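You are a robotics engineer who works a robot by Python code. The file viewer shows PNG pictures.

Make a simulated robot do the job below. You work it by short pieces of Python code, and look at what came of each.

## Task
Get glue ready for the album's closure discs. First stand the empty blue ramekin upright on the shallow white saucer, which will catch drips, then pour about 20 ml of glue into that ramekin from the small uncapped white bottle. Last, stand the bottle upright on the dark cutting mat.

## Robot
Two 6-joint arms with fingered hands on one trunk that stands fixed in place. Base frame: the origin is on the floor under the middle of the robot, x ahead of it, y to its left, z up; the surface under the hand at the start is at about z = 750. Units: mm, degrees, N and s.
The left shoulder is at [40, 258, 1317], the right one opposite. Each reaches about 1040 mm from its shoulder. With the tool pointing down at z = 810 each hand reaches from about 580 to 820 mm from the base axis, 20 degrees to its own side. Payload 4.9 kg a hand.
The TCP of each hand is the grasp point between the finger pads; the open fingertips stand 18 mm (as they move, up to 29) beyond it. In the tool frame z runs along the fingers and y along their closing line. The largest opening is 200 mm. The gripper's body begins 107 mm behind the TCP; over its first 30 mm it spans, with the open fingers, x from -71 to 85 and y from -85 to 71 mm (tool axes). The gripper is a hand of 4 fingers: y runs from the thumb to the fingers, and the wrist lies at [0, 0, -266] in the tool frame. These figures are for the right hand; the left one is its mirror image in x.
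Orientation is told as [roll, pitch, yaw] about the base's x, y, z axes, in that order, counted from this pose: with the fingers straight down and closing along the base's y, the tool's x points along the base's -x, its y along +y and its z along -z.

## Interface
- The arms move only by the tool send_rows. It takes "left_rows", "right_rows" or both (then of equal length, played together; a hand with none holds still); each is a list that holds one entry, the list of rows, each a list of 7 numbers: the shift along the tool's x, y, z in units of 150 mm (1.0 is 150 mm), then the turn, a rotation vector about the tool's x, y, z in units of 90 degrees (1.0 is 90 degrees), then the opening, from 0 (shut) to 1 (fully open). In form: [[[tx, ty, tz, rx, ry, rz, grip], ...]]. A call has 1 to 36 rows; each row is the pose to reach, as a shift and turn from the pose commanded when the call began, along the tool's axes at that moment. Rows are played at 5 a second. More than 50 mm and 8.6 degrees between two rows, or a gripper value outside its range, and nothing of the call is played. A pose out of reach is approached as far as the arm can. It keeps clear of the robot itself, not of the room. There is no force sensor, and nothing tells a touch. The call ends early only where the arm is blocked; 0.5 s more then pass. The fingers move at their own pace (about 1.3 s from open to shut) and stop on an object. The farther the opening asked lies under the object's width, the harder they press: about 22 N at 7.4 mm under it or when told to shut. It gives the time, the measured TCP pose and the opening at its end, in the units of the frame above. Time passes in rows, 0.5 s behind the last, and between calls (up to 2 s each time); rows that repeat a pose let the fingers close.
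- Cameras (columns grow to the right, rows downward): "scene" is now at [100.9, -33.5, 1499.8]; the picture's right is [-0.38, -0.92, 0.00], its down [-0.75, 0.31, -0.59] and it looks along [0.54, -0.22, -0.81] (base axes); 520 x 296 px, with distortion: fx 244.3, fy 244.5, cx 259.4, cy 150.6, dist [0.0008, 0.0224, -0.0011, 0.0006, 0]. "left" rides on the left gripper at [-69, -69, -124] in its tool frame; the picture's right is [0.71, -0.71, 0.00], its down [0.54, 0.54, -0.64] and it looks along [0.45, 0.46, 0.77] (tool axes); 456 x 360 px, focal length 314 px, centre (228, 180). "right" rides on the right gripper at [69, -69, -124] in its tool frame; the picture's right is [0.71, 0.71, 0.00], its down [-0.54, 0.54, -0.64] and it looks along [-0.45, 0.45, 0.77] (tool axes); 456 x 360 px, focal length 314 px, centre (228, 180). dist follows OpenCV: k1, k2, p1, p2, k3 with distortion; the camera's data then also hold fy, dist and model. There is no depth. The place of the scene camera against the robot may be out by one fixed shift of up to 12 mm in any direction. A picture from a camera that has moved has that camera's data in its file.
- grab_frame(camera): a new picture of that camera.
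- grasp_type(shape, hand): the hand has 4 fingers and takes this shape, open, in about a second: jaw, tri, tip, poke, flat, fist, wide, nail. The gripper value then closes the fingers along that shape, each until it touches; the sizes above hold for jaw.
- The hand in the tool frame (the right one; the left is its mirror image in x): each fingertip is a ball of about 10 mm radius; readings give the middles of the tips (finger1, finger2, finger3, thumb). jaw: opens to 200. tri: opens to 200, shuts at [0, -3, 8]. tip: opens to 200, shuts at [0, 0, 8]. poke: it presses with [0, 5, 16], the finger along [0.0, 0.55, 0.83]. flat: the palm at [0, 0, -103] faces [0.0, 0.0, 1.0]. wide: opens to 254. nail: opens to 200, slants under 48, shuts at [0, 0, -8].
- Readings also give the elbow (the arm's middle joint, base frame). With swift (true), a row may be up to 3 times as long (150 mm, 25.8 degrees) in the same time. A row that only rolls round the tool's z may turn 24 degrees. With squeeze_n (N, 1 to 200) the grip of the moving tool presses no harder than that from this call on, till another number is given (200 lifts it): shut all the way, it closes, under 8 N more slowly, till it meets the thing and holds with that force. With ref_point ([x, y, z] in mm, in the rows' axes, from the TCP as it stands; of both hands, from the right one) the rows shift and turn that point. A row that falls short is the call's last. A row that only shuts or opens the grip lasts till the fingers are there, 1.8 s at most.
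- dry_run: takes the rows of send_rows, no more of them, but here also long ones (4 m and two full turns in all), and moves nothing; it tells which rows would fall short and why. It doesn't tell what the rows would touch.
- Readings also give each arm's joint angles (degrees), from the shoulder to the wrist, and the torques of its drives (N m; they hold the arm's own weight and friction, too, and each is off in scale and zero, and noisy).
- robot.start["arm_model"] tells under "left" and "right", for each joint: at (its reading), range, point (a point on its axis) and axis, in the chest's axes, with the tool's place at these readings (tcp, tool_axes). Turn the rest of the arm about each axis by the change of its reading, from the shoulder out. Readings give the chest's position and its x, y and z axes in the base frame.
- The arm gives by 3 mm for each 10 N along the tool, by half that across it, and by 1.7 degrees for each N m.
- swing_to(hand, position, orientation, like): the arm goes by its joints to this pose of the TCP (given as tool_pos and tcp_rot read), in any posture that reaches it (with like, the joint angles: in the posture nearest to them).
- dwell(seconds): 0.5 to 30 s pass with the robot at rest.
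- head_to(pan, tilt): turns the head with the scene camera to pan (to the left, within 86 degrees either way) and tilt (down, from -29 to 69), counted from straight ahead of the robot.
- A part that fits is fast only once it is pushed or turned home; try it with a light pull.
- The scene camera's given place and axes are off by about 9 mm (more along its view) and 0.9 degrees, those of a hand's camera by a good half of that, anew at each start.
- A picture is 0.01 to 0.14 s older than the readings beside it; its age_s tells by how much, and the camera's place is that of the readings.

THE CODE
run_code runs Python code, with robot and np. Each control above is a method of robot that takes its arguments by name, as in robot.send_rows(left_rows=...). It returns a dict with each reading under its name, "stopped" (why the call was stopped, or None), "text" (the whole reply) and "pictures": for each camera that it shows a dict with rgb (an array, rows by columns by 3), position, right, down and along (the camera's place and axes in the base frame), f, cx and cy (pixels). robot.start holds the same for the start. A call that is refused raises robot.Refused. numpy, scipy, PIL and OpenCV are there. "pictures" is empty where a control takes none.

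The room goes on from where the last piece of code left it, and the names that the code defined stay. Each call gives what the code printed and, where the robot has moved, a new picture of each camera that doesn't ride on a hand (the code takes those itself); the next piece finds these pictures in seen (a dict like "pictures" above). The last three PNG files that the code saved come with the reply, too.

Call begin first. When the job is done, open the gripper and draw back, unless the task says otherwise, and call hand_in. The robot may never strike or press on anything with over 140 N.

Request:
begin()

```text
The code runs in /workdir/runs/start0.
clock: 0.0
left_tool_pos: [736.2, 259.0, 893.1]
left_tcp_rot: [-0.1, 0.0, 0.0]
left_grip_width: 199.8
left_shape: jaw
left_fingertips: [[-110.5, 0.3, 8.1], [0.1, 109.9, 8.2], [109.9, 0.0, 7.4], [0.2, -109.8, 7.7]]
left_joint angles: [48.7, 0.0, 0.0, 55.2, 47.5, -130.9, 137.6]
left_joint torques: [25.13, 3.72, 2.23, 16.4, 0.16, -0.15, 0.4]
left_elbow: [342.0, 258.6, 1096.4]
right_tool_pos: [489.0, -556.9, 1094.4]
right_tcp_rot: [0.0, 0.1, -30.8]
right_grip_width: 199.9
right_shape: jaw
right_fingertips: [[109.4, -0.3, 8.3], [-0.1, 109.2, 8.1], [-108.8, -0.8, 8.5], [0.6, -109.6, 8.3]]
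right_joint angles: [-12.4, 114.9, 0.0, 101.0, 137.7, -87.0, -23.3]
right_joint torques: [14.43, 21.56, -0.71, -7.44, -0.39, 0.05, 0.31]
right_elbow: [107.3, -594.3, 1462.1]
chest position: [-0.4, 0.0, 1315.3]
chest axes: [[1.0, 0.0, 0.0], [0.0, 1.0, 0.0], [0.0, 0.0, 1.0]]
head pan, tilt: [-22.5, 54.1]
at 0 s; pictures: scene
```

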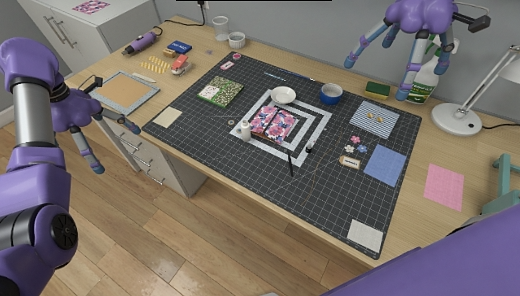

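```python
import json
print(robot.start.keys())
print(robot.start['arm_model'])
from PIL import Image
def show(p,name,scale=2,crop=None):
    im=Image.fromarray(np.asarray(p['rgb']).astype(np.uint8))
    if crop: im=im.crop(crop)
    im=im.resize((int(im.width*scale),int(im.height*scale)),Image.BICUBIC)
    im.save(name)
p=robot.start['pictures']['scene']
print({k:v for k,v in p.items() if k!='rgb'})
show(p,'s.png',3)
for c in ['left','right']:
    r=robot.grab_frame(camera=c)
    print(r.keys())
    q=r['pictures'][c]
    print({k:v for k,v in q.items() if k!='rgb'})
    show(q,c+'.png',2)
```

```text
dict_keys(['stopped', 'text', 'clock', 'left_tool_pos', 'left_tcp_rot', 'left_grip_width', 'left_shape', 'left_fingertips', 'left_joint angles', 'left_joint torques', 'left_elbow', 'right_tool_pos', 'right_tcp_rot', 'right_grip_width', 'right_shape', 'right_fingertips', 'right_joint angles', 'right_joint torques', 'right_elbow', 'chest position', 'chest axes', 'head pan, tilt', 'pictures', 'arm_model'])
{'left': {'at': [48.75, -0.01, 0.0, 55.17, 47.54, -130.87, 137.56], 'range': [[-66.0, 170.0], [-23.0, 147.0], [0.0, 0.0], [2.0, 144.0], [-164.0, 164.0], [-164.0, 164.0], [-172.0, 172.0]], 'point': [[40.0, 181.6, 0.0], [40.0, 258.1, 0.0], [124.2, 258.1, -73.8], [342.2, 258.0, -221.4], [473.6, 258.0, -222.6], [736.2, 258.0, -157.5], [736.2, 258.0, -212.5]], 'axis': [[0.0, -1.0, 0.0], [0.6594, 0.0, 0.7518], [0.0, 0.0, 0.0], [-0.0001, -1.0, 0.0001], [-0.9706, 0.0001, -0.2406], [-0.6392, -0.5844, 0.4998], [-0.0001, -0.0005, 1.0]], 'slides': [False, False, False, False, False, False, False], 'tcp': [736.2, 258.1, -423.2], 'tool_axes': [[-1.0, 0.0003, -0.0001], [0.0003, 1.0, 0.0005], [0.0001, 0.0005, -1.0]]}, 'right': {'at': [-12.39, 114.9, 0.0, 100.97, 137.67, -87.03, -23.31], 'range':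 [[-66.0, 170.0], [-23.0, 147.0], [0.0, 0.0], [2.0, 144.0], [-164.0, 164.0], [-164.0, 164.0], [-172.0, 172.0]], 'point': [[40.0, -181.7, 0.0], [40.0, -258.1, 0.0], [50.1, -359.7, 46.0], [105.7, -596.6, 146.4], [234.6, -603.8, 121.5], [489.4, -557.1, 43.3], [489.4, -557.1, -11.7]], 'axis': [[0.0, -1.0, 0.0], [-0.9767, 0.0, 0.2147], [0.0, 0.0, 0.0], [0.1947, 0.4211, 0.8859], [0.9416, 0.1727, -0.289], [0.5065, -0.7024, -0.5001], [0.0001, 0.0, -1.0]], 'slides': [False, False, False, False, False, False, False], 'tcp': [489.4, -557.1, -222.4], 'tool_axes': [[-0.8581, 0.5134, -0.0001], [0.5134, 0.8581, 0.0], [0.0001, 0.0, -1.0]]}}
{'position': array([ 100.9,  -33.5, 1499.8]), 'right': array([-0.3831, -0.9237,  0.    ]), 'down': array([-0.7479,  0.3102, -0.5869]), 'along': array([ 0.5422, -0.2249, -0.8096]), 'f': 244.3, 'cx': 259.4, 'cy': 150.6, 'fy': 244.5, 'dist': array([ 0.0008,  0.0224, -0.0011,  0.0006,  0.    ]), 'model': 'radial', 'age_s': 0.037}
dict_keys(['stopped', 'text', 'taken', 'pictures'])
{'position': array([ 806.2,  188.4, 1017.7]), 'right': array([-7.076e-01, -7.066e-01,  1.000e-04]), 'down': array([-0.541 ,  0.5418,  0.6433]), 'along': array([-0.4546,  0.4551, -0.7656]), 'f': 314.5, 'cx': 228.0, 'cy': 180.0, 'age_s': 0.028}
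dict_keys(['stopped', 'text', 'taken', 'pictures'])
{'position': array([ 395.4, -581.7, 1216.6]), 'right': array([-0.2423,  0.9701,  0.001 ]), 'down': array([0.7428, 0.1849, 0.6435]), 'along': array([ 0.6241,  0.1567, -0.7655]), 'f': 314.5, 'cx': 228.0, 'cy': 180.0, 'age_s': 0.03}
at 0 s; pictures: s.png, left.png, right.png
```

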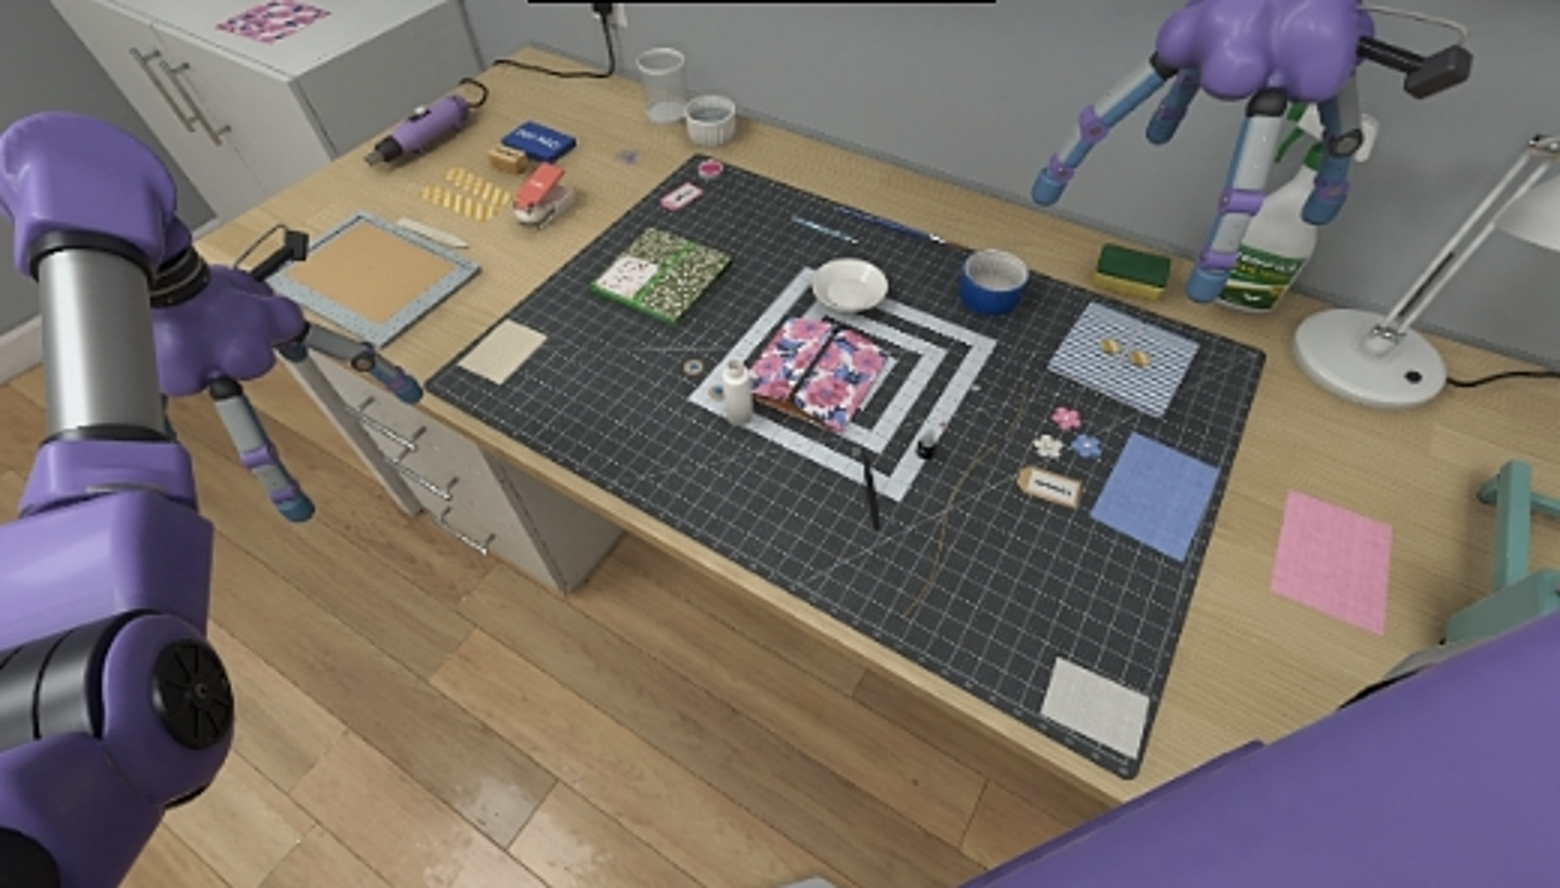

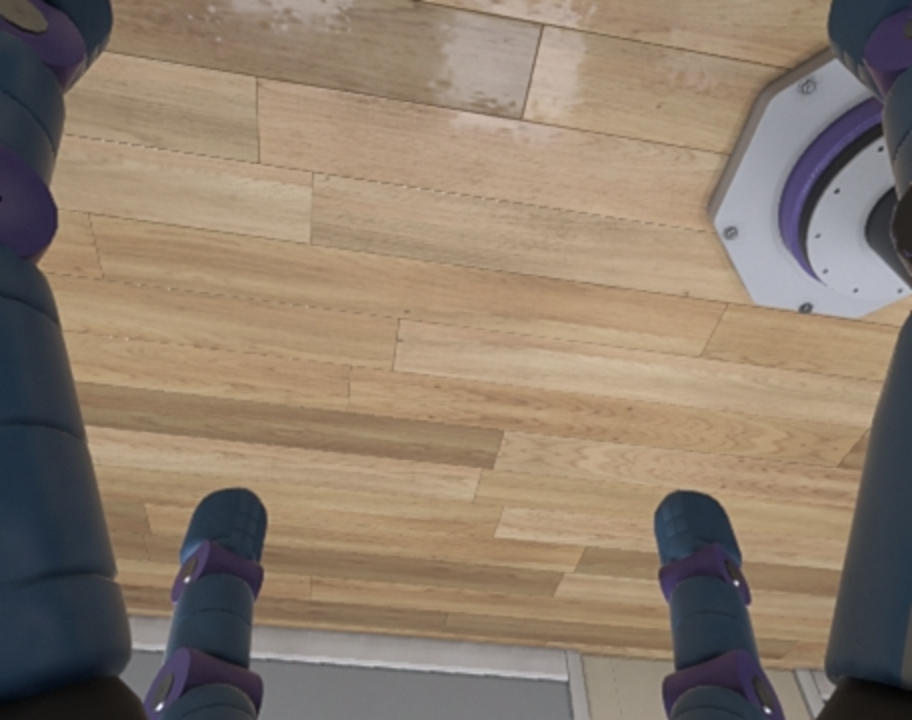

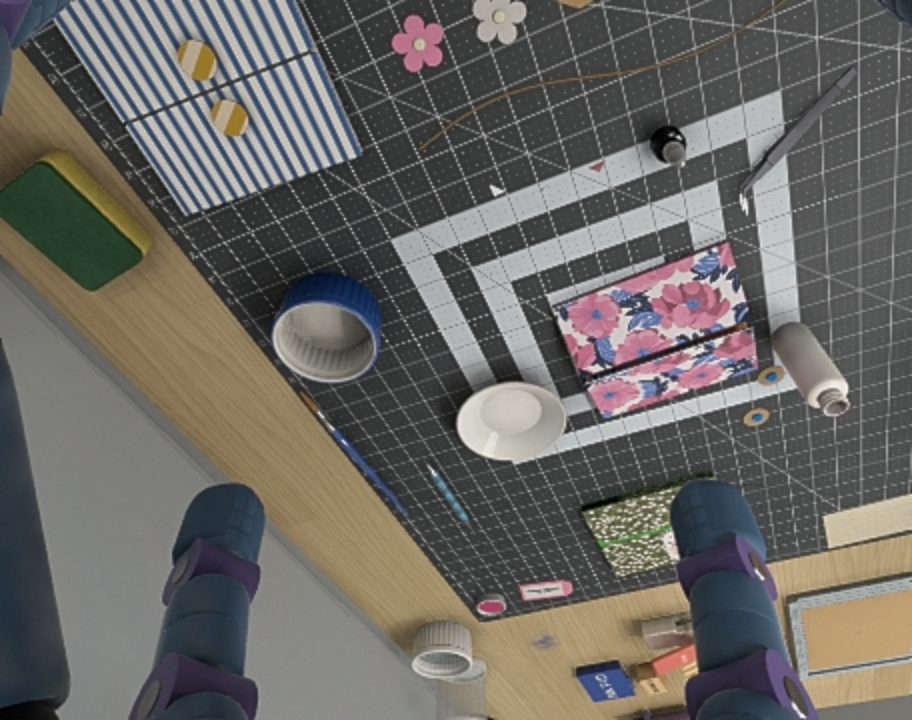

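```python
from scipy.spatial.transform import Rotation as Rot
import cv2
R0=np.diag([-1.,1,-1])
def rpy2R(r): return Rot.from_euler('xyz',r,degrees=True).as_matrix()@R0
def R2rpy(R): return Rot.from_matrix(R@R0.T).as_euler('xyz',degrees=True)
def ray(p,u,v):
    if 'dist' in p:
        K=np.array([[p['f'],0,p['cx']],[0,p['fy'],p['cy']],[0,0,1]])
        x,y=cv2.undistortPoints(np.array([[[u,v]]],float),K,np.array(p['dist']))[0,0]
    else:
        x=(u-p['cx'])/p['f'];y=(v-p['cy'])/p['f']
    d=np.array(p['along'])+x*np.array(p['right'])+y*np.array(p['down'])
    return np.array(p['position'],float),d/np.linalg.norm(d)
def onz(p,u,v,z):
    o,d=ray(p,u,v); return o+d*(z-o[2])/d[2]
def proj(p,P):
    P=np.atleast_2d(P)-np.array(p['position'])
    x=P@p['right'];y=P@p['down'];z=P@p['along']
    if 'dist' in p:
        K=np.array([[p['f'],0,p['cx']],[0,p['fy'],p['cy']],[0,0,1]])
        return cv2.projectPoints(np.c_[x,y,z],np.zeros(3),np.zeros(3),K,np.array(p['dist']))[0][:,0]
    return np.c_[p['cx']+p['f']*x/z,p['cy']+p['f']*y/z]
def tri(obs):
    A=np.zeros((3,3));b=np.zeros(3);rs=[]
    for p,u,v in obs:
        o,d=ray(p,u,v);M=np.eye(3)-np.outer(d,d);A+=M;b+=M@o;rs.append((o,M))
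    X=np.linalg.solve(A,b)
    return X,[round(np.linalg.norm(M@(X-o)),1) for o,M in rs]
np.set_printoptions(precision=1,suppress=True)
S0=robot.start['pictures']['scene']; R_0=q
for n,a,b in [('ramekin rim',(995,270),(325,340)),('saucer',(850,285),(511,420)),('bottle mouth',(736,364),(836,406)),('bottle base',(740,416),(791,341)),('pinkflower',(1067,417),(418,44)),('disc',(693,367),(756,417)),('frame corner',(997,342),(392,240)),('frame corner2',(899,499),(779,91)),('cap',(928,437),(675,152))]:
    print(n,tri([(S0,a[0]/3-.5,a[1]/3-.5),(R_0,b[0]/2-.5,b[1]/2-.5)]))
show(S0,'s.png',8,(210,70,360,180))
show(R_0,'r.png',4,(120,100,456,260))
```

```text
ramekin rim (array([ 715.3, -607.3,  834.2]), [np.float64(3.1), np.float64(3.1)])
saucer (array([ 795.5, -429.5,  802.4]), [np.float64(3.4), np.float64(3.4)])
bottle mouth (array([ 658.9, -211.3,  866.4]), [np.float64(3.8), np.float64(3.8)])
bottle base (array([ 658.2, -210. ,  777.8]), [np.float64(0.7), np.float64(0.7)])
pinkflower (array([ 496.1, -581.7,  787.7]), [np.float64(3.7), np.float64(3.7)])
disc (array([ 759.4, -182.5,  773.4]), [np.float64(3.0), np.float64(3.0)])
frame corner (array([ 637.5, -571.9,  788.6]), [np.float64(1.4), np.float64(1.4)])
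frame corner2 (array([ 472.1, -338.3,  775. ]), [np.float64(0.1), np.float64(0.1)])
cap (array([ 520.2, -399.3,  803.9]), [np.float64(1.1), np.float64(1.1)])
at 0 s; pictures: s.png, r.png
```

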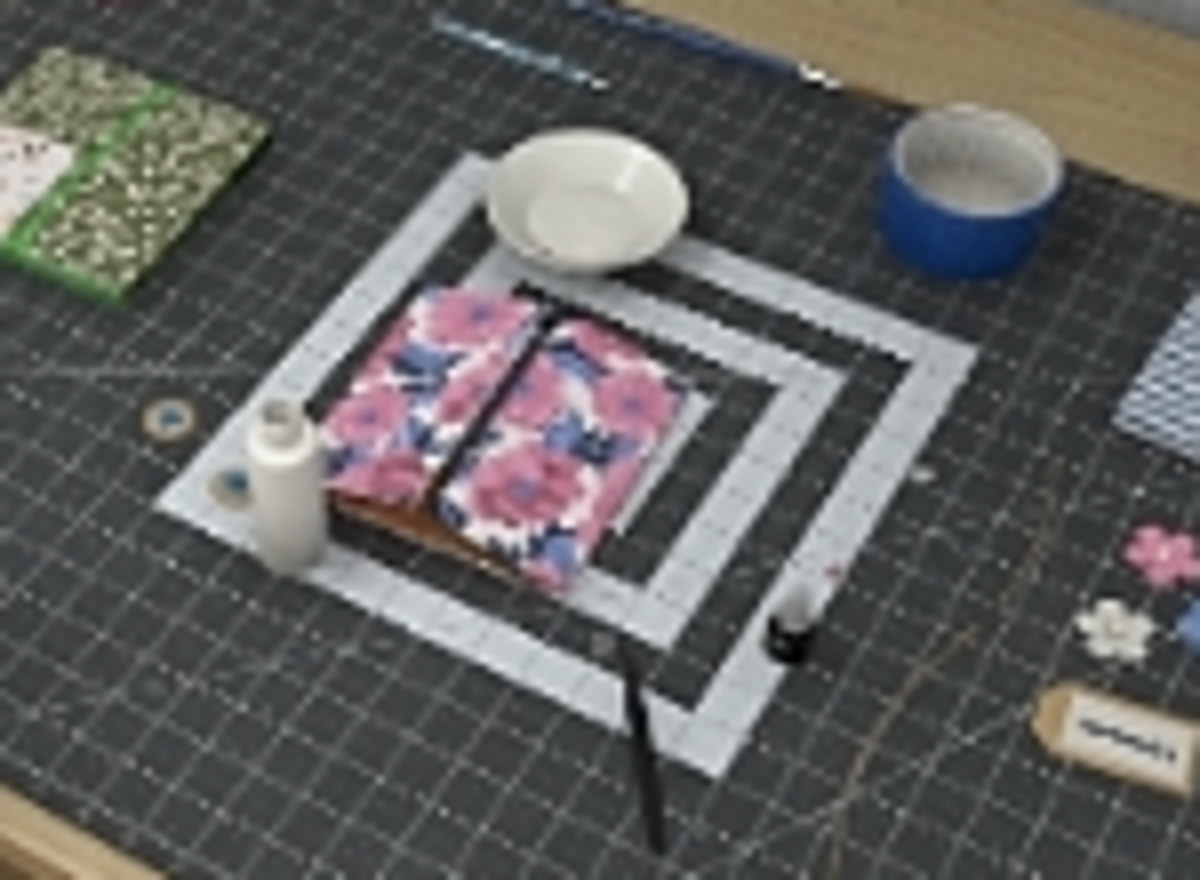

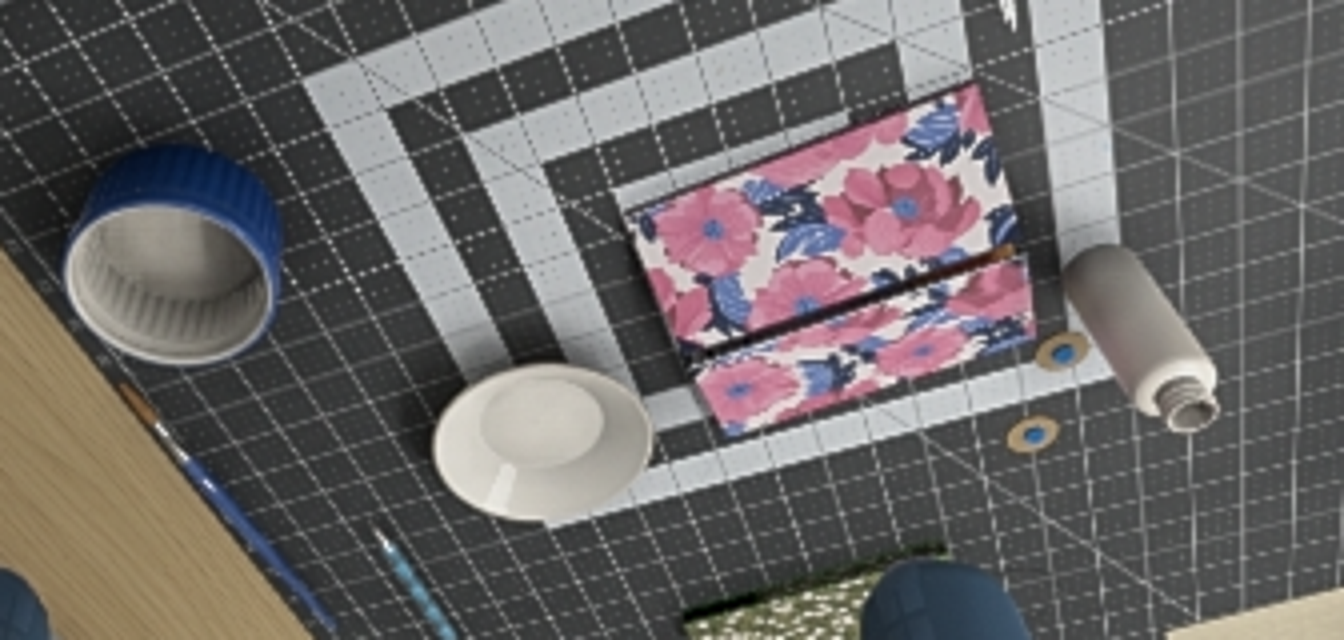

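```python
ST=dict(robot.start)
def upd(r):
    global ST
    for k,v in r.items():
        if k!='pictures': ST[k]=v
    return r
def grab(c):
    r=robot.grab_frame(camera=c); p=r['pictures'][c]
    if c!='scene':
        p['tp']=np.array(ST[c+'_tool_pos']);p['tR']=rpy2R(ST[c+'_tcp_rot'])
    return p
SC=[]
for i,(pan,tilt) in enumerate([(-60,30),(-25,25),(-30,42)]):
    r=upd(robot.head_to(pan=pan,tilt=tilt))
    p=grab('scene');SC.append(p);show(p,f'h{i}.png',2.5)
print(r['text'])
```

```text
clock: 4.0
left_tool_pos: [736.2, 259.0, 893.1]
left_tcp_rot: [-0.1, 0.0, 0.0]
left_grip_width: 199.8
left_shape: jaw
left_fingertips: [[-110.5, 0.3, 8.1], [0.1, 109.9, 8.2], [109.9, 0.0, 7.4], [0.2, -109.8, 7.7]]
left_joint angles: [48.7, 0.0, 0.0, 55.2, 47.5, -130.9, 137.6]
left_joint torques: [24.62, 3.91, 2.03, 17.73, -0.02, -0.09, 0.36]
left_elbow: [342.0, 258.6, 1096.4]
right_tool_pos: [489.1, -556.9, 1094.4]
right_tcp_rot: [0.0, 0.1, -30.8]
right_grip_width: 199.9
right_shape: jaw
right_fingertips: [[109.4, -0.3, 8.3], [-0.1, 109.2, 8.1], [-108.8, -0.8, 8.5], [0.6, -109.6, 8.3]]
right_joint angles: [-12.4, 114.9, 0.0, 101.0, 137.7, -87.0, -23.3]
right_joint torques: [14.58, 21.64, -0.74, -7.45, -0.38, 0.09, 0.27]
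right_elbow: [107.3, -594.3, 1462.1]
chest position: [-0.4, 0.0, 1315.3]
chest axes: [[1.0, 0.0, 0.0], [0.0, 1.0, 0.0], [0.0, 0.0, 1.0]]
head pan, tilt: [-30.1, 42.1]
at 4 s; pictures: scene, h0.png, h1.png, h2.png
```

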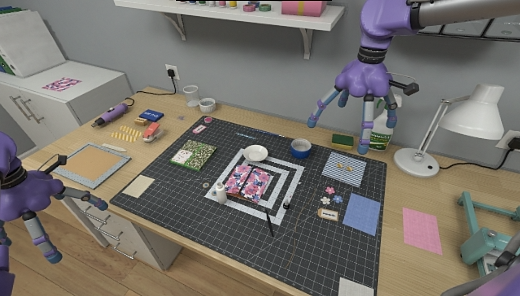

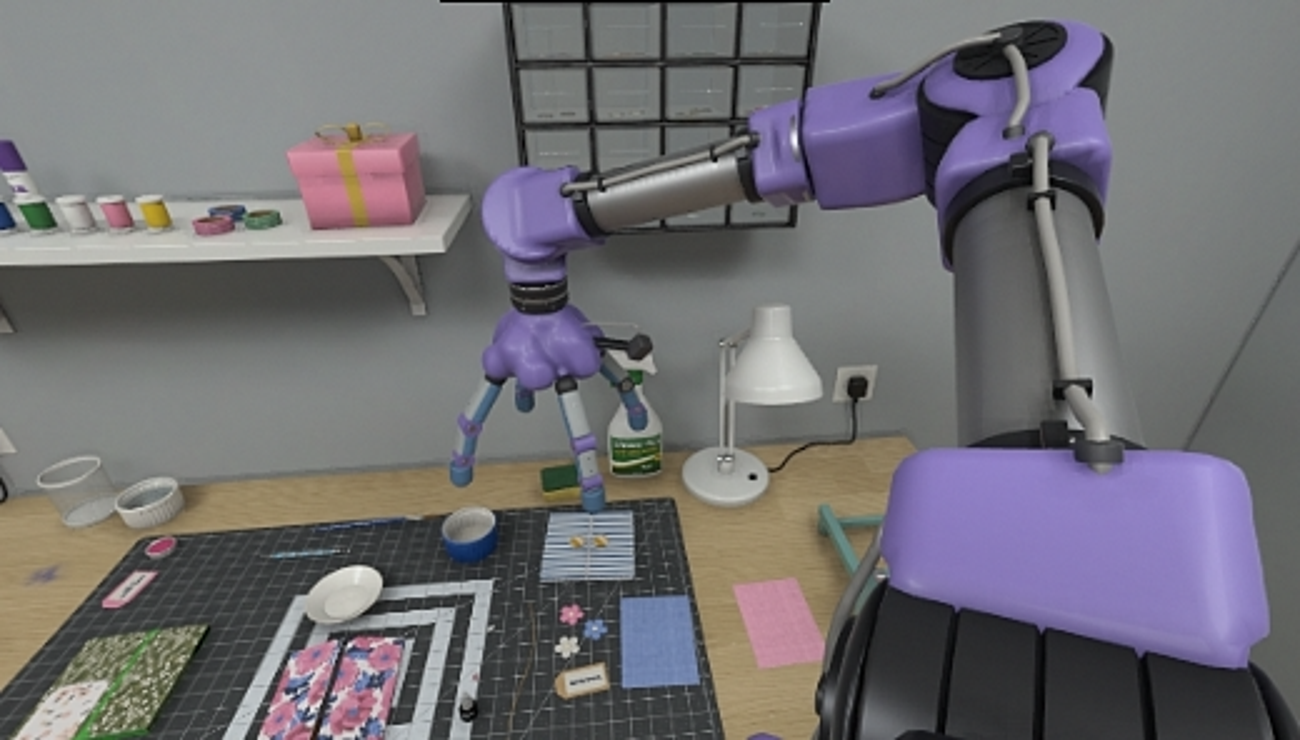

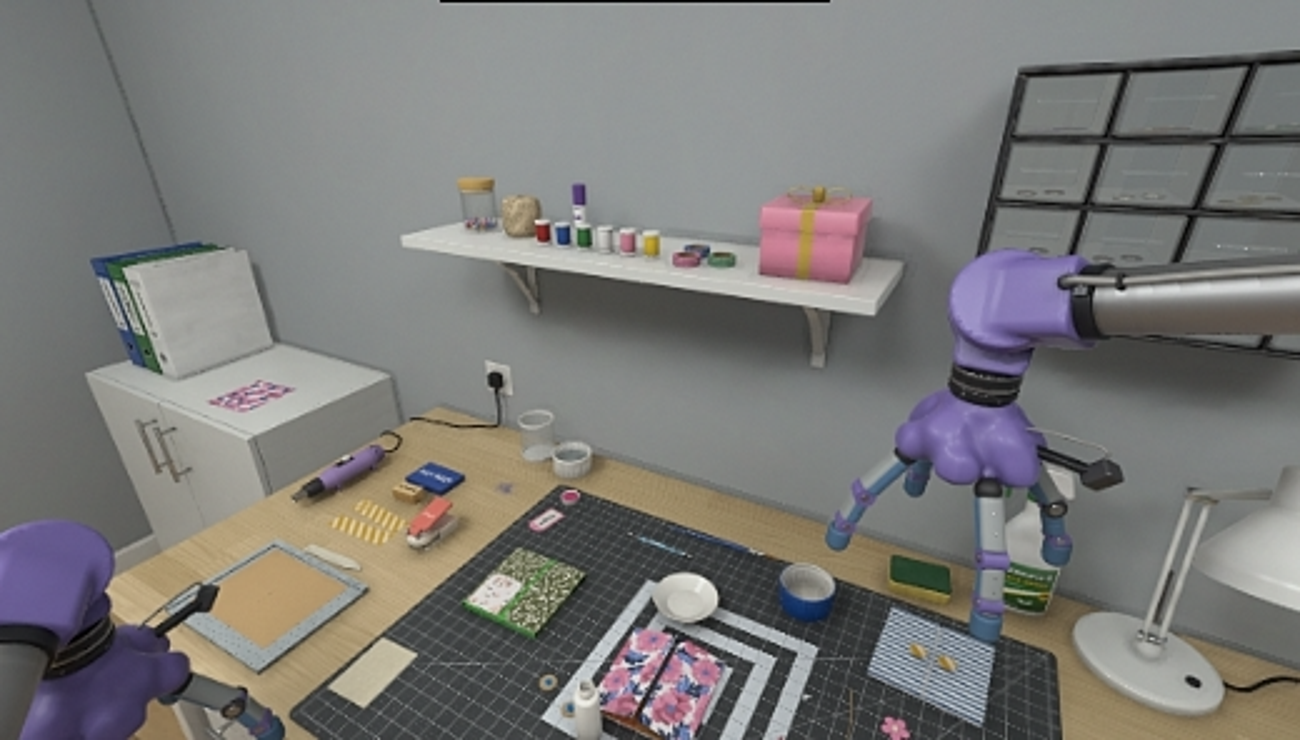

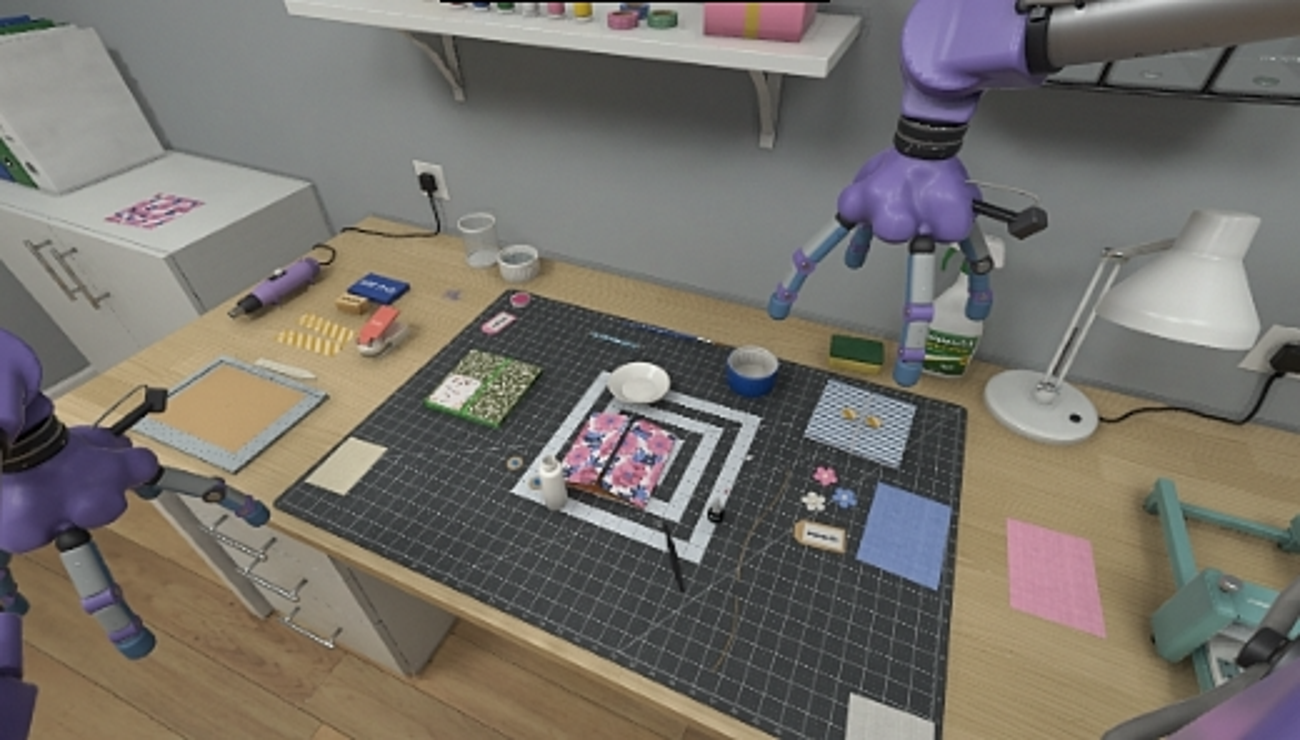

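```python
def sp(i,u,v,z): return onz(SC[i],u/2.5-.5,v/2.5-.5,z)
for z in (750,775):
  print(z)
  for n,a in [('mat BL',(2,512,290)),('mat BR',(2,966,406)),('mat FL',(2,274,502)),('wall1',(2,373,216)),('wall2',(2,800,326)),('wall3',(0,905,432)),('wall4',(0,300,469)),('lamp base',(2,1040,405)),('spray',(2,945,365)),('ram',(2,752,382)),('saucer',(2,639,388)),('bottle',(2,555,500))]:
    print(n,sp(*a,z))
# shelf: bracket on wall
A=sp(2,373,216,750);B=sp(0,905,432,750)
t=(B-A)/np.linalg.norm(B-A); nrm=np.array([t[1],-t[0],0]); print(t,nrm,nrm@A)
def onplane(p,u,v,n,c):
    o,d=ray(p,u,v);return o+d*(c-n@o)/(n@d)
for n,a in [('shelf back R',(1,904,262)),('bracket bottom',(1,818,366)),('organizer low L',(0,540,235))]:
    print(n,onplane(SC[a[0]],a[1]/2.5,a[2]/2.5,nrm,nrm@A))
zs=onplane(SC[1],904/2.5,262/2.5,nrm,nrm@A)[2]
for a in [(1,877,303),(1,402,235)]:
    P=sp(*a,zs);print('shelf front',P,nrm@P)
```

```text
750
mat BL [1254.2 -359.   750. ]
mat BR [ 498.  -929.3  750. ]
mat FL [889.  161.6 750. ]
wall1 [1768.4 -163.9  750. ]
wall2 [ 828.7 -828.8  750. ]
wall3 [  141.9 -1359.9   750. ]
wall4 [1195.9 -600.7  750. ]
lamp base [  434.2 -1044.4   750. ]
spray [ 593.4 -987.7  750. ]
ram [ 740.6 -638.1  750. ]
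saucer [ 832.  -447.6  750. ]
bottle [ 676.6 -211.7  750. ]
775
mat BL [1217. -349.  775.]
mat BR [ 485.4 -900.8  775. ]
mat FL [863.7 154.7 775. ]
wall1 [1714.5 -160.2  775. ]
wall2 [ 805.3 -803.6  775. ]
wall3 [  139.8 -1320.    775. ]
wall4 [1160.6 -584.8  775. ]
lamp base [  423.6 -1012.1   775. ]
spray [ 577.6 -957.3  775. ]
ram [ 720. -619.  775.]
saucer [ 808.5 -434.7  775. ]
bottle [ 658.1 -206.5  775. ]
[-0.8 -0.6  0. ] [-0.6  0.8  0. ] -1179.6350723418507
shelf back R [ 840.6 -846.1 1299.8]
bracket bottom [ 934.  -777.5 1089.2]
organizer low L [ 759.2 -906.  1223.7]
shelf front [ 700.9 -652.3 1299.8] -940.7141580172173
shelf front [1424.6 -119.9 1299.8] -940.5251244337034
at 4 s; pictures: none, as the robot has not moved
```

```python
nW=np.array([-0.592,0.805,0]);
GR={'left':1.0,'right':1.0}
def pose(h): return np.array(ST[h+'_tool_pos'],float),rpy2R(ST[h+'_tcp_rot'])
def mkrows(h,path,grip=None,base=None):
    p0,Rr=base if base is not None else pose(h)
    rows=[]
    for i,(p,R) in enumerate(path):
        g=GR[h] if grip is None else (grip[i] if hasattr(grip,'__len__') else grip)
        rows.append([*map(float,Rr.T@(p-p0)/150),*map(float,Rot.from_matrix(Rr.T@R).as_rotvec()/(np.pi/2)),float(g)])
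    return rows
def interp(p0,Ra,p1,Rb,v=30,w=6,ease=True,nmin=1):
    rv=Rot.from_matrix(Ra.T@Rb).as_rotvec()
    k=1.5 if ease else 1
    n=int(max(nmin,np.ceil(k*np.linalg.norm(p1-p0)/v),np.ceil(k*np.degrees(np.linalg.norm(rv))/w)))
    out=[]
    for i in range(1,n+1):
        s=i/n
        if ease: s=s*s*(3-2*s)
        out.append((p0+(p1-p0)*s,Ra@Rot.from_rotvec(rv*s).as_matrix()))
    return out
def rep(h):
    print(h,'t',ST['clock'],'pos',ST[h+'_tool_pos'],'rot',ST[h+'_tcp_rot'],'w',ST[h+'_grip_width'],'J',ST[h+'_joint angles'],'elbow',ST[h+'_elbow'],'stop',ST['stopped'])
def play(h,path,grip=None,quiet=False,**kw):
    base=None
    while path:
        part,path=path[:36],path[36:]
        rows=mkrows(h,part,grip,base)
        r=upd(robot.send_rows(**{h+'_rows':[rows]},**kw))
        GR[h]=rows[-1][6]
        base=part[-1]
        if r['stopped']: print('STOPPED',r['stopped']);break
    if not quiet: rep(h)
    return r
def toR(R): 
    R=np.array(R,float); return rpy2R(R) if R.shape==(3,) else R
def move(h,p=None,R=None,grip=None,v=35,w=7,quiet=False,**kw):
    p0,Ra=pose(h)
    p=p0 if p is None else np.array(p,float); R=Ra if R is None else toR(R)
    return play(h,interp(p0,Ra,p,R,v,w),grip,quiet,**kw)
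def dry(h,poses):
    rows=mkrows(h,[(np.array(p,float),toR(R)) for p,R in poses])
    r=robot.dry_run(**{h+'_rows':[rows]}); print(r['text']); return r
dry('right',[((560,-480,1000),(0,0,-30)),((660,-330,960),(0,0,-30)),((690,-480,920),(0,0,-60)),((720,-620,800),(0,0,-60))])
```

```text
right hand would fall short: row 2, 3, 4 (row 2: joint 2 at its end (1 is at the shoulder); short by 164.0 mm and 0.0 degrees; no clear posture reaches the last pose from here; it does with the tool turned by [-8.0, -29.0, 0.0] degrees about the base axes)
right fingertips at the last pose, as now bent (base frame): [[666.0, -526.0, 792.0], [815.0, -567.0, 793.0], [775.0, -715.0, 793.0], [625.0, -676.0, 792.0]]
at 4 s; pictures: scene
```

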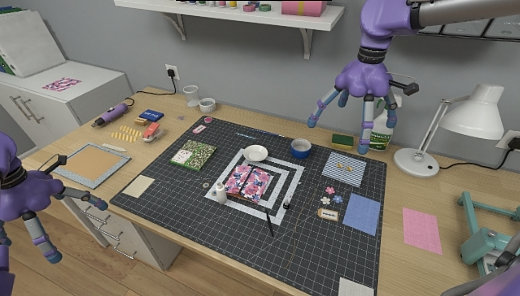

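```python
upd(robot.head_to(pan=-50,tilt=30))
ims=[]
def setgrip(h,g,n=1,**kw):
    r=upd(robot.send_rows(**{h+'_rows':[[[0,0,0,0,0,0,float(g)]]*n]},**kw));GR[h]=g;return r
for sh in ['tri','tip','nail']:
    r=upd(robot.grasp_type(shape=sh,hand='right'))
    row=[]
    for g in (1.0,0.45,0.2):
        setgrip('right',g)
        print(sh,g,ST['right_grip_width'],ST['right_fingertips'])
        row.append(np.array(grab('scene')['rgb'])[90:250,170:350])
    ims.append(np.hstack(row))
show({'rgb':np.vstack(ims)},'shapes.png',2.5)
```

```text
tri 1.0 199.9 [[109.4, -0.3, 8.3], [-0.1, 109.2, 8.1], [-108.8, -0.8, 8.5], [0.6, -109.6, 8.3]]
tri 0.45 88.1 [[53.7, 0.1, 8.2], [-0.3, 54.6, 8.1], [-54.2, -0.7, 7.4], [-0.1, -55.5, 8.5]]
tri 0.2 38.5 [[26.4, -0.5, 7.7], [0.6, 26.9, 7.4], [-26.6, 0.1, 6.9], [0.0, -27.9, 7.5]]
tip 1.0 199.4 [[145.3, 0.2, -13.7], [-0.8, 109.3, 8.7], [-145.2, 0.1, -13.1], [0.5, -110.3, 7.7]]
tip 0.45 88.9 [[143.6, -0.1, -10.8], [0.3, 54.0, 8.8], [-147.0, -0.8, -14.7], [-0.2, -55.5, 8.1]]
tip 0.2 37.6 [[145.8, -0.7, -12.3], [0.3, 27.8, 7.5], [-142.1, 0.5, -9.6], [0.4, -28.4, 8.3]]
nail 1.0 198.4 [[145.8, -0.7, -12.3], [0.1, 108.7, 8.0], [-145.5, -0.1, -14.0], [-0.2, -109.9, 8.6]]
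nail 0.45 89.4 [[145.5, 0.4, -12.1], [0.1, 54.0, 8.2], [-146.8, 0.4, -14.2], [-0.3, -55.2, 8.6]]
nail 0.2 39.2 [[143.4, -0.1, -11.3], [-0.1, 28.0, -7.6], [-145.5, -0.2, -13.4], [-0.1, -30.2, -8.1]]
at 22 s; pictures: scene, shapes.png
```

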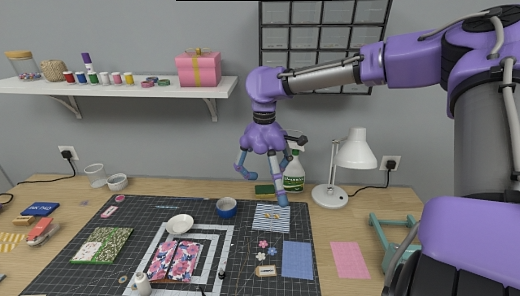

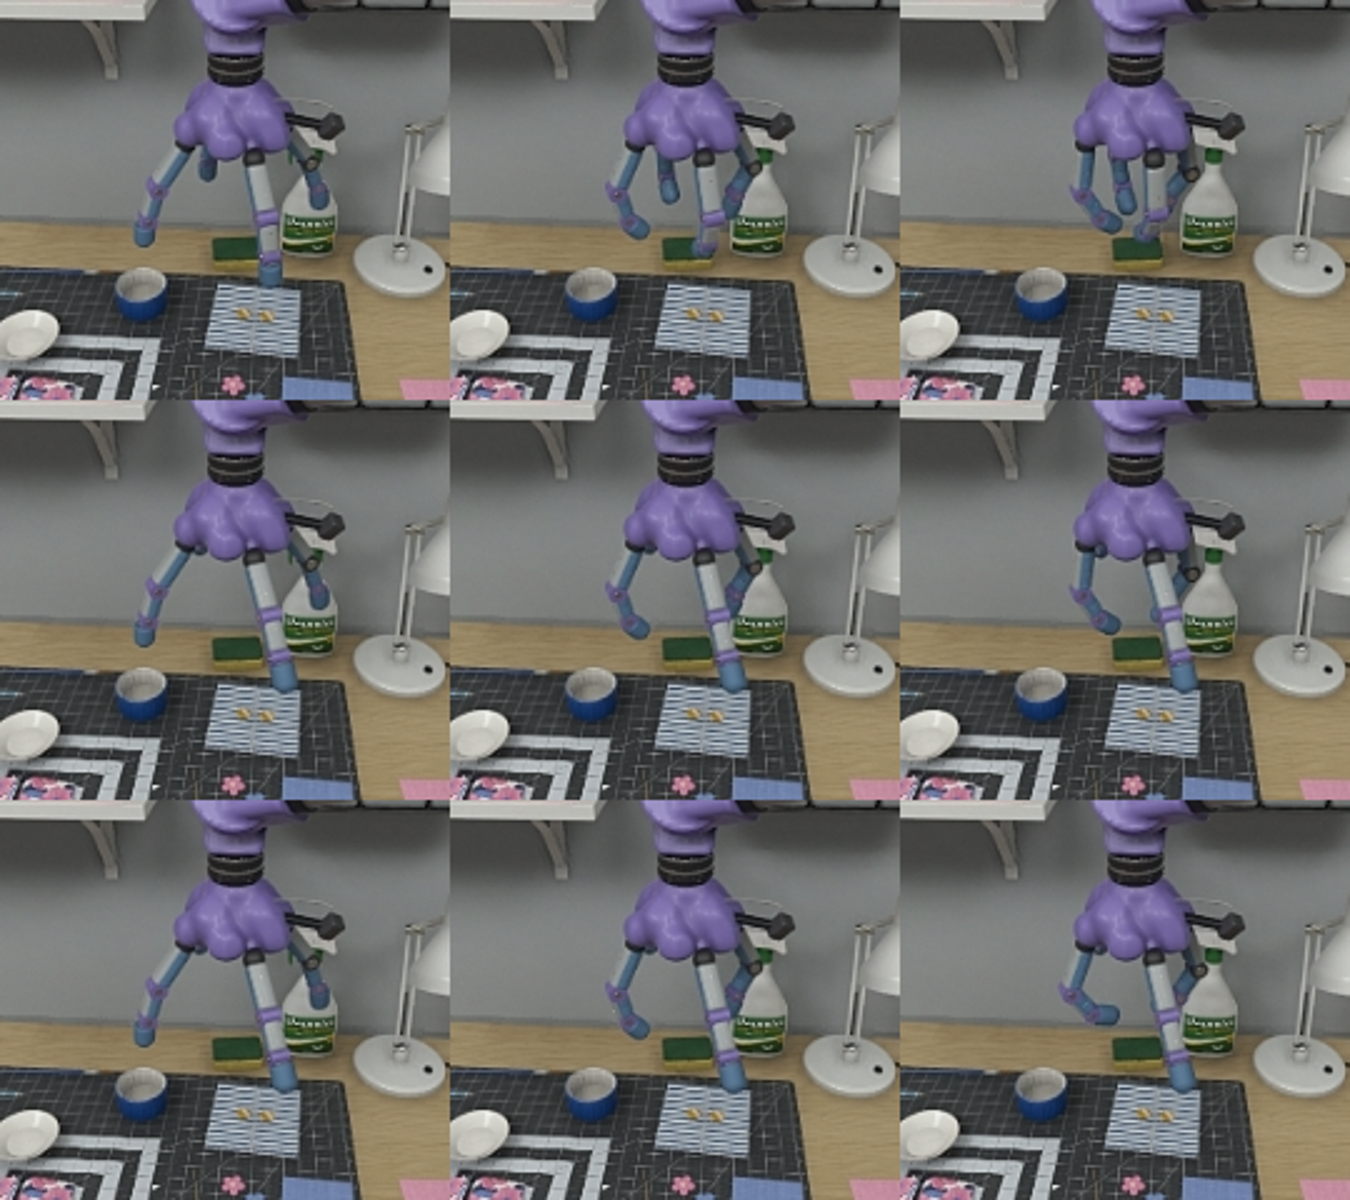

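```python
upd(robot.grasp_type(shape='jaw',hand='right'));GR['right']=1.0
from scipy.optimize import least_squares
AM=robot.start['arm_model'];CH=np.array([-0.4,0,1315.3])
def rotax(a,th):
    a=a/np.linalg.norm(a);K=np.array([[0,-a[2],a[1]],[a[2],0,-a[0]],[-a[1],a[0],0]]);return np.eye(3)+np.sin(th)*K+(1-np.cos(th))*K@K
def fk(h,J,full=False):
    m=AM[h];R=np.eye(3);t=np.zeros(3);pts=[]
    for i in range(7):
        p=np.array(m['point'][i]);pts.append(R@p+t+CH)
        if i==2: continue
        Ri=rotax(np.array(m['axis'][i]),np.radians(J[i]-m['at'][i]))
        t=t+R@(p-Ri@p);R=R@Ri
    P=R@np.array(m['tcp'])+t+CH;Rt=R@np.array(m['tool_axes']).T
    return (P,Rt,pts) if full else (P,Rt)
idx=[0,1,3,4,5,6]
def ik(h,p,R,J0):
    rg=np.array(AM[h]['range'])[idx]
    def f(x):
        J=np.zeros(7);J[idx]=x;P,Rt=fk(h,J)
        return np.r_[P-p,200*Rot.from_matrix(Rt@R.T).as_rotvec()]
    s=least_squares(f,np.clip(np.array(J0,float)[idx],rg[:,0]+.01,rg[:,1]-.01),bounds=(rg[:,0],rg[:,1]),max_nfev=60)
    J=np.zeros(7);J[idx]=s.x
    return J,np.linalg.norm(s.fun)
rng=np.random.default_rng(0)
def ikall(h,p,R,n=14):
    rg=np.array(AM[h]['range']);out=[]
    for k in range(n):
        J,e=ik(h,np.array(p,float),toR(R),rng.uniform(rg[:,0],rg[:,1])*0.8)
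        if e<1 and not any(np.abs(J-o).max()<3 for o in out): out.append(J)
    return out
print(fk('right',ST['right_joint angles'])[0],R2rpy(fk('right',ST['right_joint angles'])[1]))
SH=np.array([39.6,-258.1,1315.3])
for e in (2,10,20,30):
    J=np.array([40,20,0,e,0,0,0.]);print(e,np.linalg.norm(fk('right',J,True)[2][5]-SH))
for nm,P in [('ram',(735,-632,780)),('sau',(825,-445,790)),('ram2',(718,-615,805)),('sau2',(805,-435,815))]:
    P=np.array(P,float);u=P-SH;u[2]=0;u/=np.linalg.norm(u)
    print(nm,[(th,round(np.linalg.norm(P+266*(-np.sin(np.radians(th))*u+np.cos(np.radians(th))*np.array([0,0,1]))-SH))) for th in (0,10,15,20,25,30)])
for p,R in [((560,-480,1000),(0,0,-30)),((620,-330,960),(0,0,-30)),((489,-557,1094),(0,0,-30))]:
    print(p,R); 
    for J in ikall('right',p,R): print(J,fk('right',J,True)[2][3])
```

```text
[ 488.9 -556.7 1092.7] [  0.    0.  -30.9]
2 772.1216695645795
10 773.8712357660061
20 770.762457068837
30 761.7937738919542
ram [(0, 834), (10, 792), (15, 773), (20, 755), (25, 738), (30, 724)]
sau [(0, 848), (10, 805), (15, 786), (20, 767), (25, 751), (30, 736)]
ram2 [(0, 805), (10, 762), (15, 742), (20, 724), (25, 707), (30, 693)]
sau2 [(0, 820), (10, 777), (15, 757), (20, 738), (25, 721), (30, 706)]
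(560, -480, 1000) (0, 0, -30)
[-39.7 143.    0.   95.3 -54.2  53.7 110.3] [ 255.2 -482.7 1523.6]
[-39.7 143.    0.   95.4 154.2 -53.8 -41.3] [ 255.2 -482.7 1523.6]
(620, -330, 960) (0, 0, -30)
(489, -557, 1094) (0, 0, -30)
[-12.3 115.    0.  101.  137.8 -87.1 -24.2] [ 105.2 -596.4 1462.2]
[-12.3 115.    0.  101.  -93.1  87.1 104.9] [ 105.2 -596.4 1462.2]
[  23.6   65.     0.   101.   143.2 -162.9   24.5] [ 132.6 -596.4 1184. ]
at 23 s; pictures: scene
```

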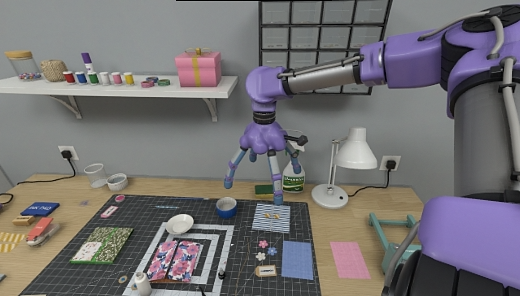

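```python
def Rt(az,tilt,yaw):
    a=np.radians(az);ax=np.array([np.sin(a),-np.cos(a),0])
    return rotax(ax,np.radians(tilt))@rotax(np.array([0,0,1.]),np.radians(yaw))@R0
print(Rt(0,30,0)[:,2])
V=[R_0]
R_0['tp']=np.array(robot.start['right_tool_pos']);R_0['tR']=rpy2R(robot.start['right_tcp_rot'])
upd(robot.head_to(pan=-32,tilt=42))
move('right',(520,-540,1000),(0,0,-45))
V.append(grab('right'));show(V[-1],'v1.png',2)
for R in [Rt(-20,25,-45),Rt(-20,25,-70),Rt(-20,25,110)]:
    print(R2rpy(R))
    for J in ikall('right',(540,-500,1000),R,20): print(J,fk('right',J,True)[2][3])
```

```text
[ 0.5  0.  -0.9]
right t 26.2 pos [520.7, -542.3, 1000.6] rot [-0.2, 0.1, -44.9] w 199.5 J [-33.0, 127.9, 0.0, 96.9, 140.6, -62.2, -21.4] elbow [192.4, -553.2, 1491.3] stop None
[ 11.1 -22.5 -47.2]
[ -2.5  74.3   0.  118.6  84.5 -93.8  11.7] [  67.9 -617.3 1212.9]
[ -18.9  105.7    0.   118.6 -126.3   60.9  161.7] [ 103.3 -617.3 1400.4]
[  -2.5   74.3    0.   118.6 -151.7   93.7  135.5] [  67.9 -617.3 1213. ]
[-18.9 105.7   0.  118.6  86.4 -60.9  14.5] [ 103.3 -617.3 1400.3]
[ 19.7 -15.8 -72.7]
[  -2.5   74.3    0.   118.6 -151.7   93.7  160.5] [  67.9 -617.4 1213. ]
[-18.9 105.7   0.  118.6  86.4 -60.9  39.5] [ 103.2 -617.4 1400.3]
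[ -2.5  74.3   0.  118.6  84.5 -93.8  36.7] [  67.9 -617.3 1212.9]
[-19.7  15.8 107.3]
[  -2.5   74.3    0.   118.6 -151.7   93.7  -19.5] [  67.9 -617.4 1213. ]
[  -2.5   74.3    0.   118.6   84.5  -93.8 -143.3] [  67.9 -617.3 1212.9]
[ -18.9  105.7    0.   118.6 -126.3   60.9    6.7] [ 103.3 -617.3 1400.3]
at 26 s; pictures: scene, v1.png
```

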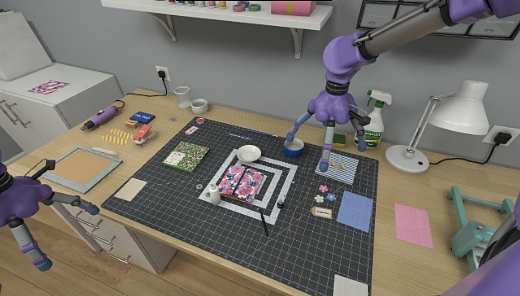

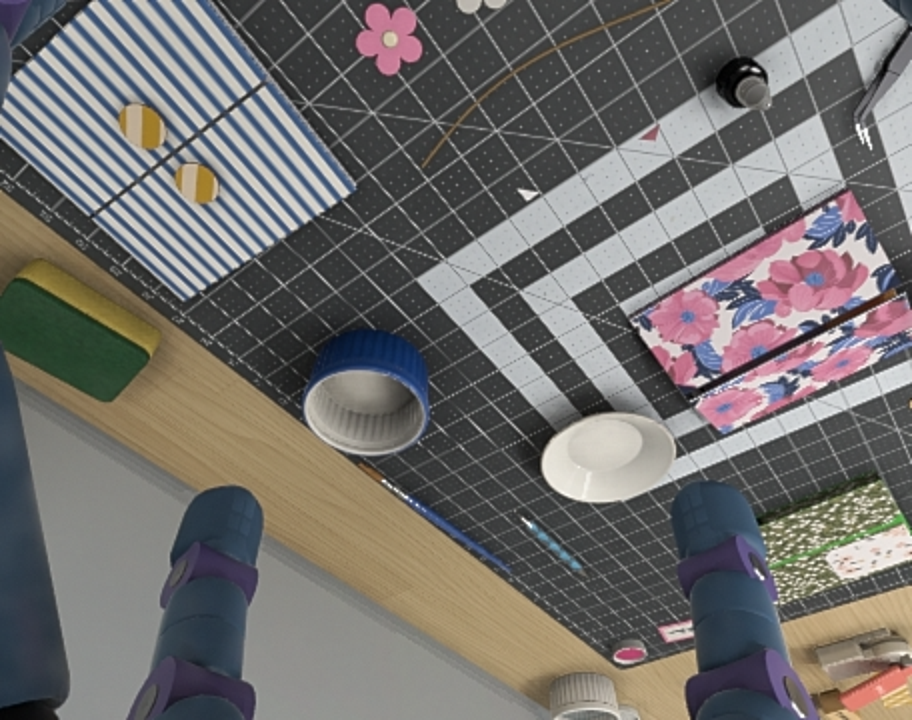

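```python
Ja=np.array(ST['right_joint angles']);Jb=np.array([-2.5,74.3,0,118.6,84.5,-93.8,11.7])
for s in np.linspace(0,1,6):
    P,R,pts=fk('right',Ja+(Jb-Ja)*s,True);print(P,R2rpy(R),pts[3],pts[5],round(nW@pts[5]))
r=upd(robot.swing_to(hand='right',position=[540,-500,1000],orientation=list(map(float,R2rpy(Rt(-20,25,-45)))),like=list(map(float,Jb))));rep('right')
V.append(grab('right'));show(V[-1],'v1.png',2)
```

```text
[ 520.5 -541.2  998.8] [ -0.2   0.  -44.9] [ 191.9 -552.6 1489.7] [ 521.4 -540.5 1264.5] -744
[ 491.4 -552.9  988.8] [ -0.3  -0.7 -44.2] [ 145.9 -590.1 1452.5] [ 490.3 -549.7 1254.5] -733
[ 479.5 -552.4  978. ] [  0.5  -3.3 -43.2] [ 107.8 -616.  1402.5] [ 466.7 -543.8 1243.3] -714
[ 485.6 -542.   972.3] [  2.4  -8.  -42.7] [  80.7 -629.4 1343.1] [ 450.7 -525.2 1235.1] -690
[ 507.5 -523.7  977.7] [  5.7 -14.6 -43.6] [  67.1 -629.9 1278.3] [ 440.9 -496.8 1233.5] -661
[ 539.8 -500.3  999.9] [ 11.1 -22.5 -47.2] [  67.9 -617.3 1213. ] [ 434.5 -461.7 1240.7] -629
right t 29.9 pos [540.2, -500.3, 999.9] rot [10.9, -22.3, -47.2] w 199.5 J [-19.2, 106.0, 0.0, 118.5, 86.6, -60.6, 14.4] elbow [105.3, -617.1, 1402.0] stop None
at 30 s; pictures: scene, v1.png
```

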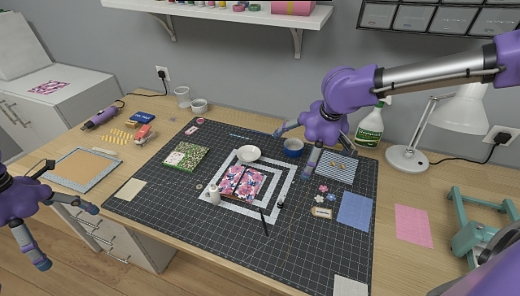

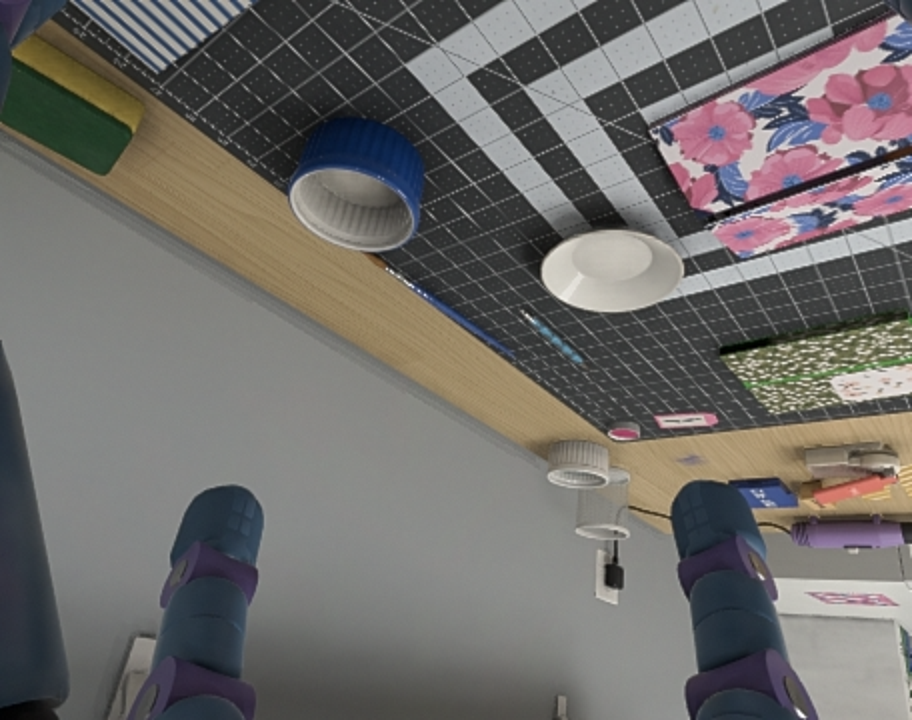

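```python
for p,R in [((640,-400,940),Rt(-15,20,-45)),((620,-330,950),Rt(-10,15,-45)),((735,-632,790),Rt(-28,20,-73))]:
    print(p,R2rpy(R))
    for J in ikall('right',p,R,20): print(J,fk('right',J,True)[2][3])
    dry('right',[(p,R)])
```

```text
(640, -400, 940) [ 10.3 -17.2 -46.6]
[  21.8   21.1    0.   101.1   63.  -129.4    3.7] [ 199.1 -392.4 1004.1]
[ 21.8  21.1   0.  101.1 149.8 129.4  90.4] [ 199.1 -392.5 1004.1]
right hand would fall short: row 1 (row 1: joint 2 at its end (1 is at the shoulder); short by 57.0 mm and 2.0 degrees; another posture of the arm reaches the last pose)
right fingertips at the last pose, as now bent (base frame): [[571.0, -324.0, 900.0], [717.0, -322.0, 952.0], [715.0, -476.0, 966.0], [568.0, -479.0, 914.0]]
(620, -330, 950) [  8.7 -12.2 -45.9]
[  23.5   11.2    0.   103.8   68.7 -147.3   16.1] [ 215.5 -330.3  992.5]
[ 23.5  11.2   0.  103.8 129.6 147.3  76.9] [ 215.5 -330.3  992.5]
right hand would fall short: row 1 (row 1: joint 2 at its end (1 is at the shoulder); short by 98.0 mm and 6.0 degrees; another posture of the arm reaches the last pose)
right fingertips at the last pose, as now bent (base frame): [[547.0, -253.0, 919.0], [697.0, -252.0, 960.0], [697.0, -407.0, 967.0], [546.0, -408.0, 926.0]]
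(735, -632, 790) [ 14.4 -14.  -74.8]
[ 44.1  27.9   0.   37.6  39.2 -77.6 -16.3] [ 292.8 -432.6 1101.3]
right hand would fall short: row 1 (row 1: joint 1, 2 at its end (1 is at the shoulder); short by 105.0 mm and 9.0 degrees; another posture of the arm reaches the last pose)
right fingertips at the last pose, as now bent (base frame): [[711.0, -530.0, 757.0], [839.0, -598.0, 811.0], [767.0, -736.0, 810.0], [638.0, -667.0, 757.0]]
at 30 s; pictures: scene
```

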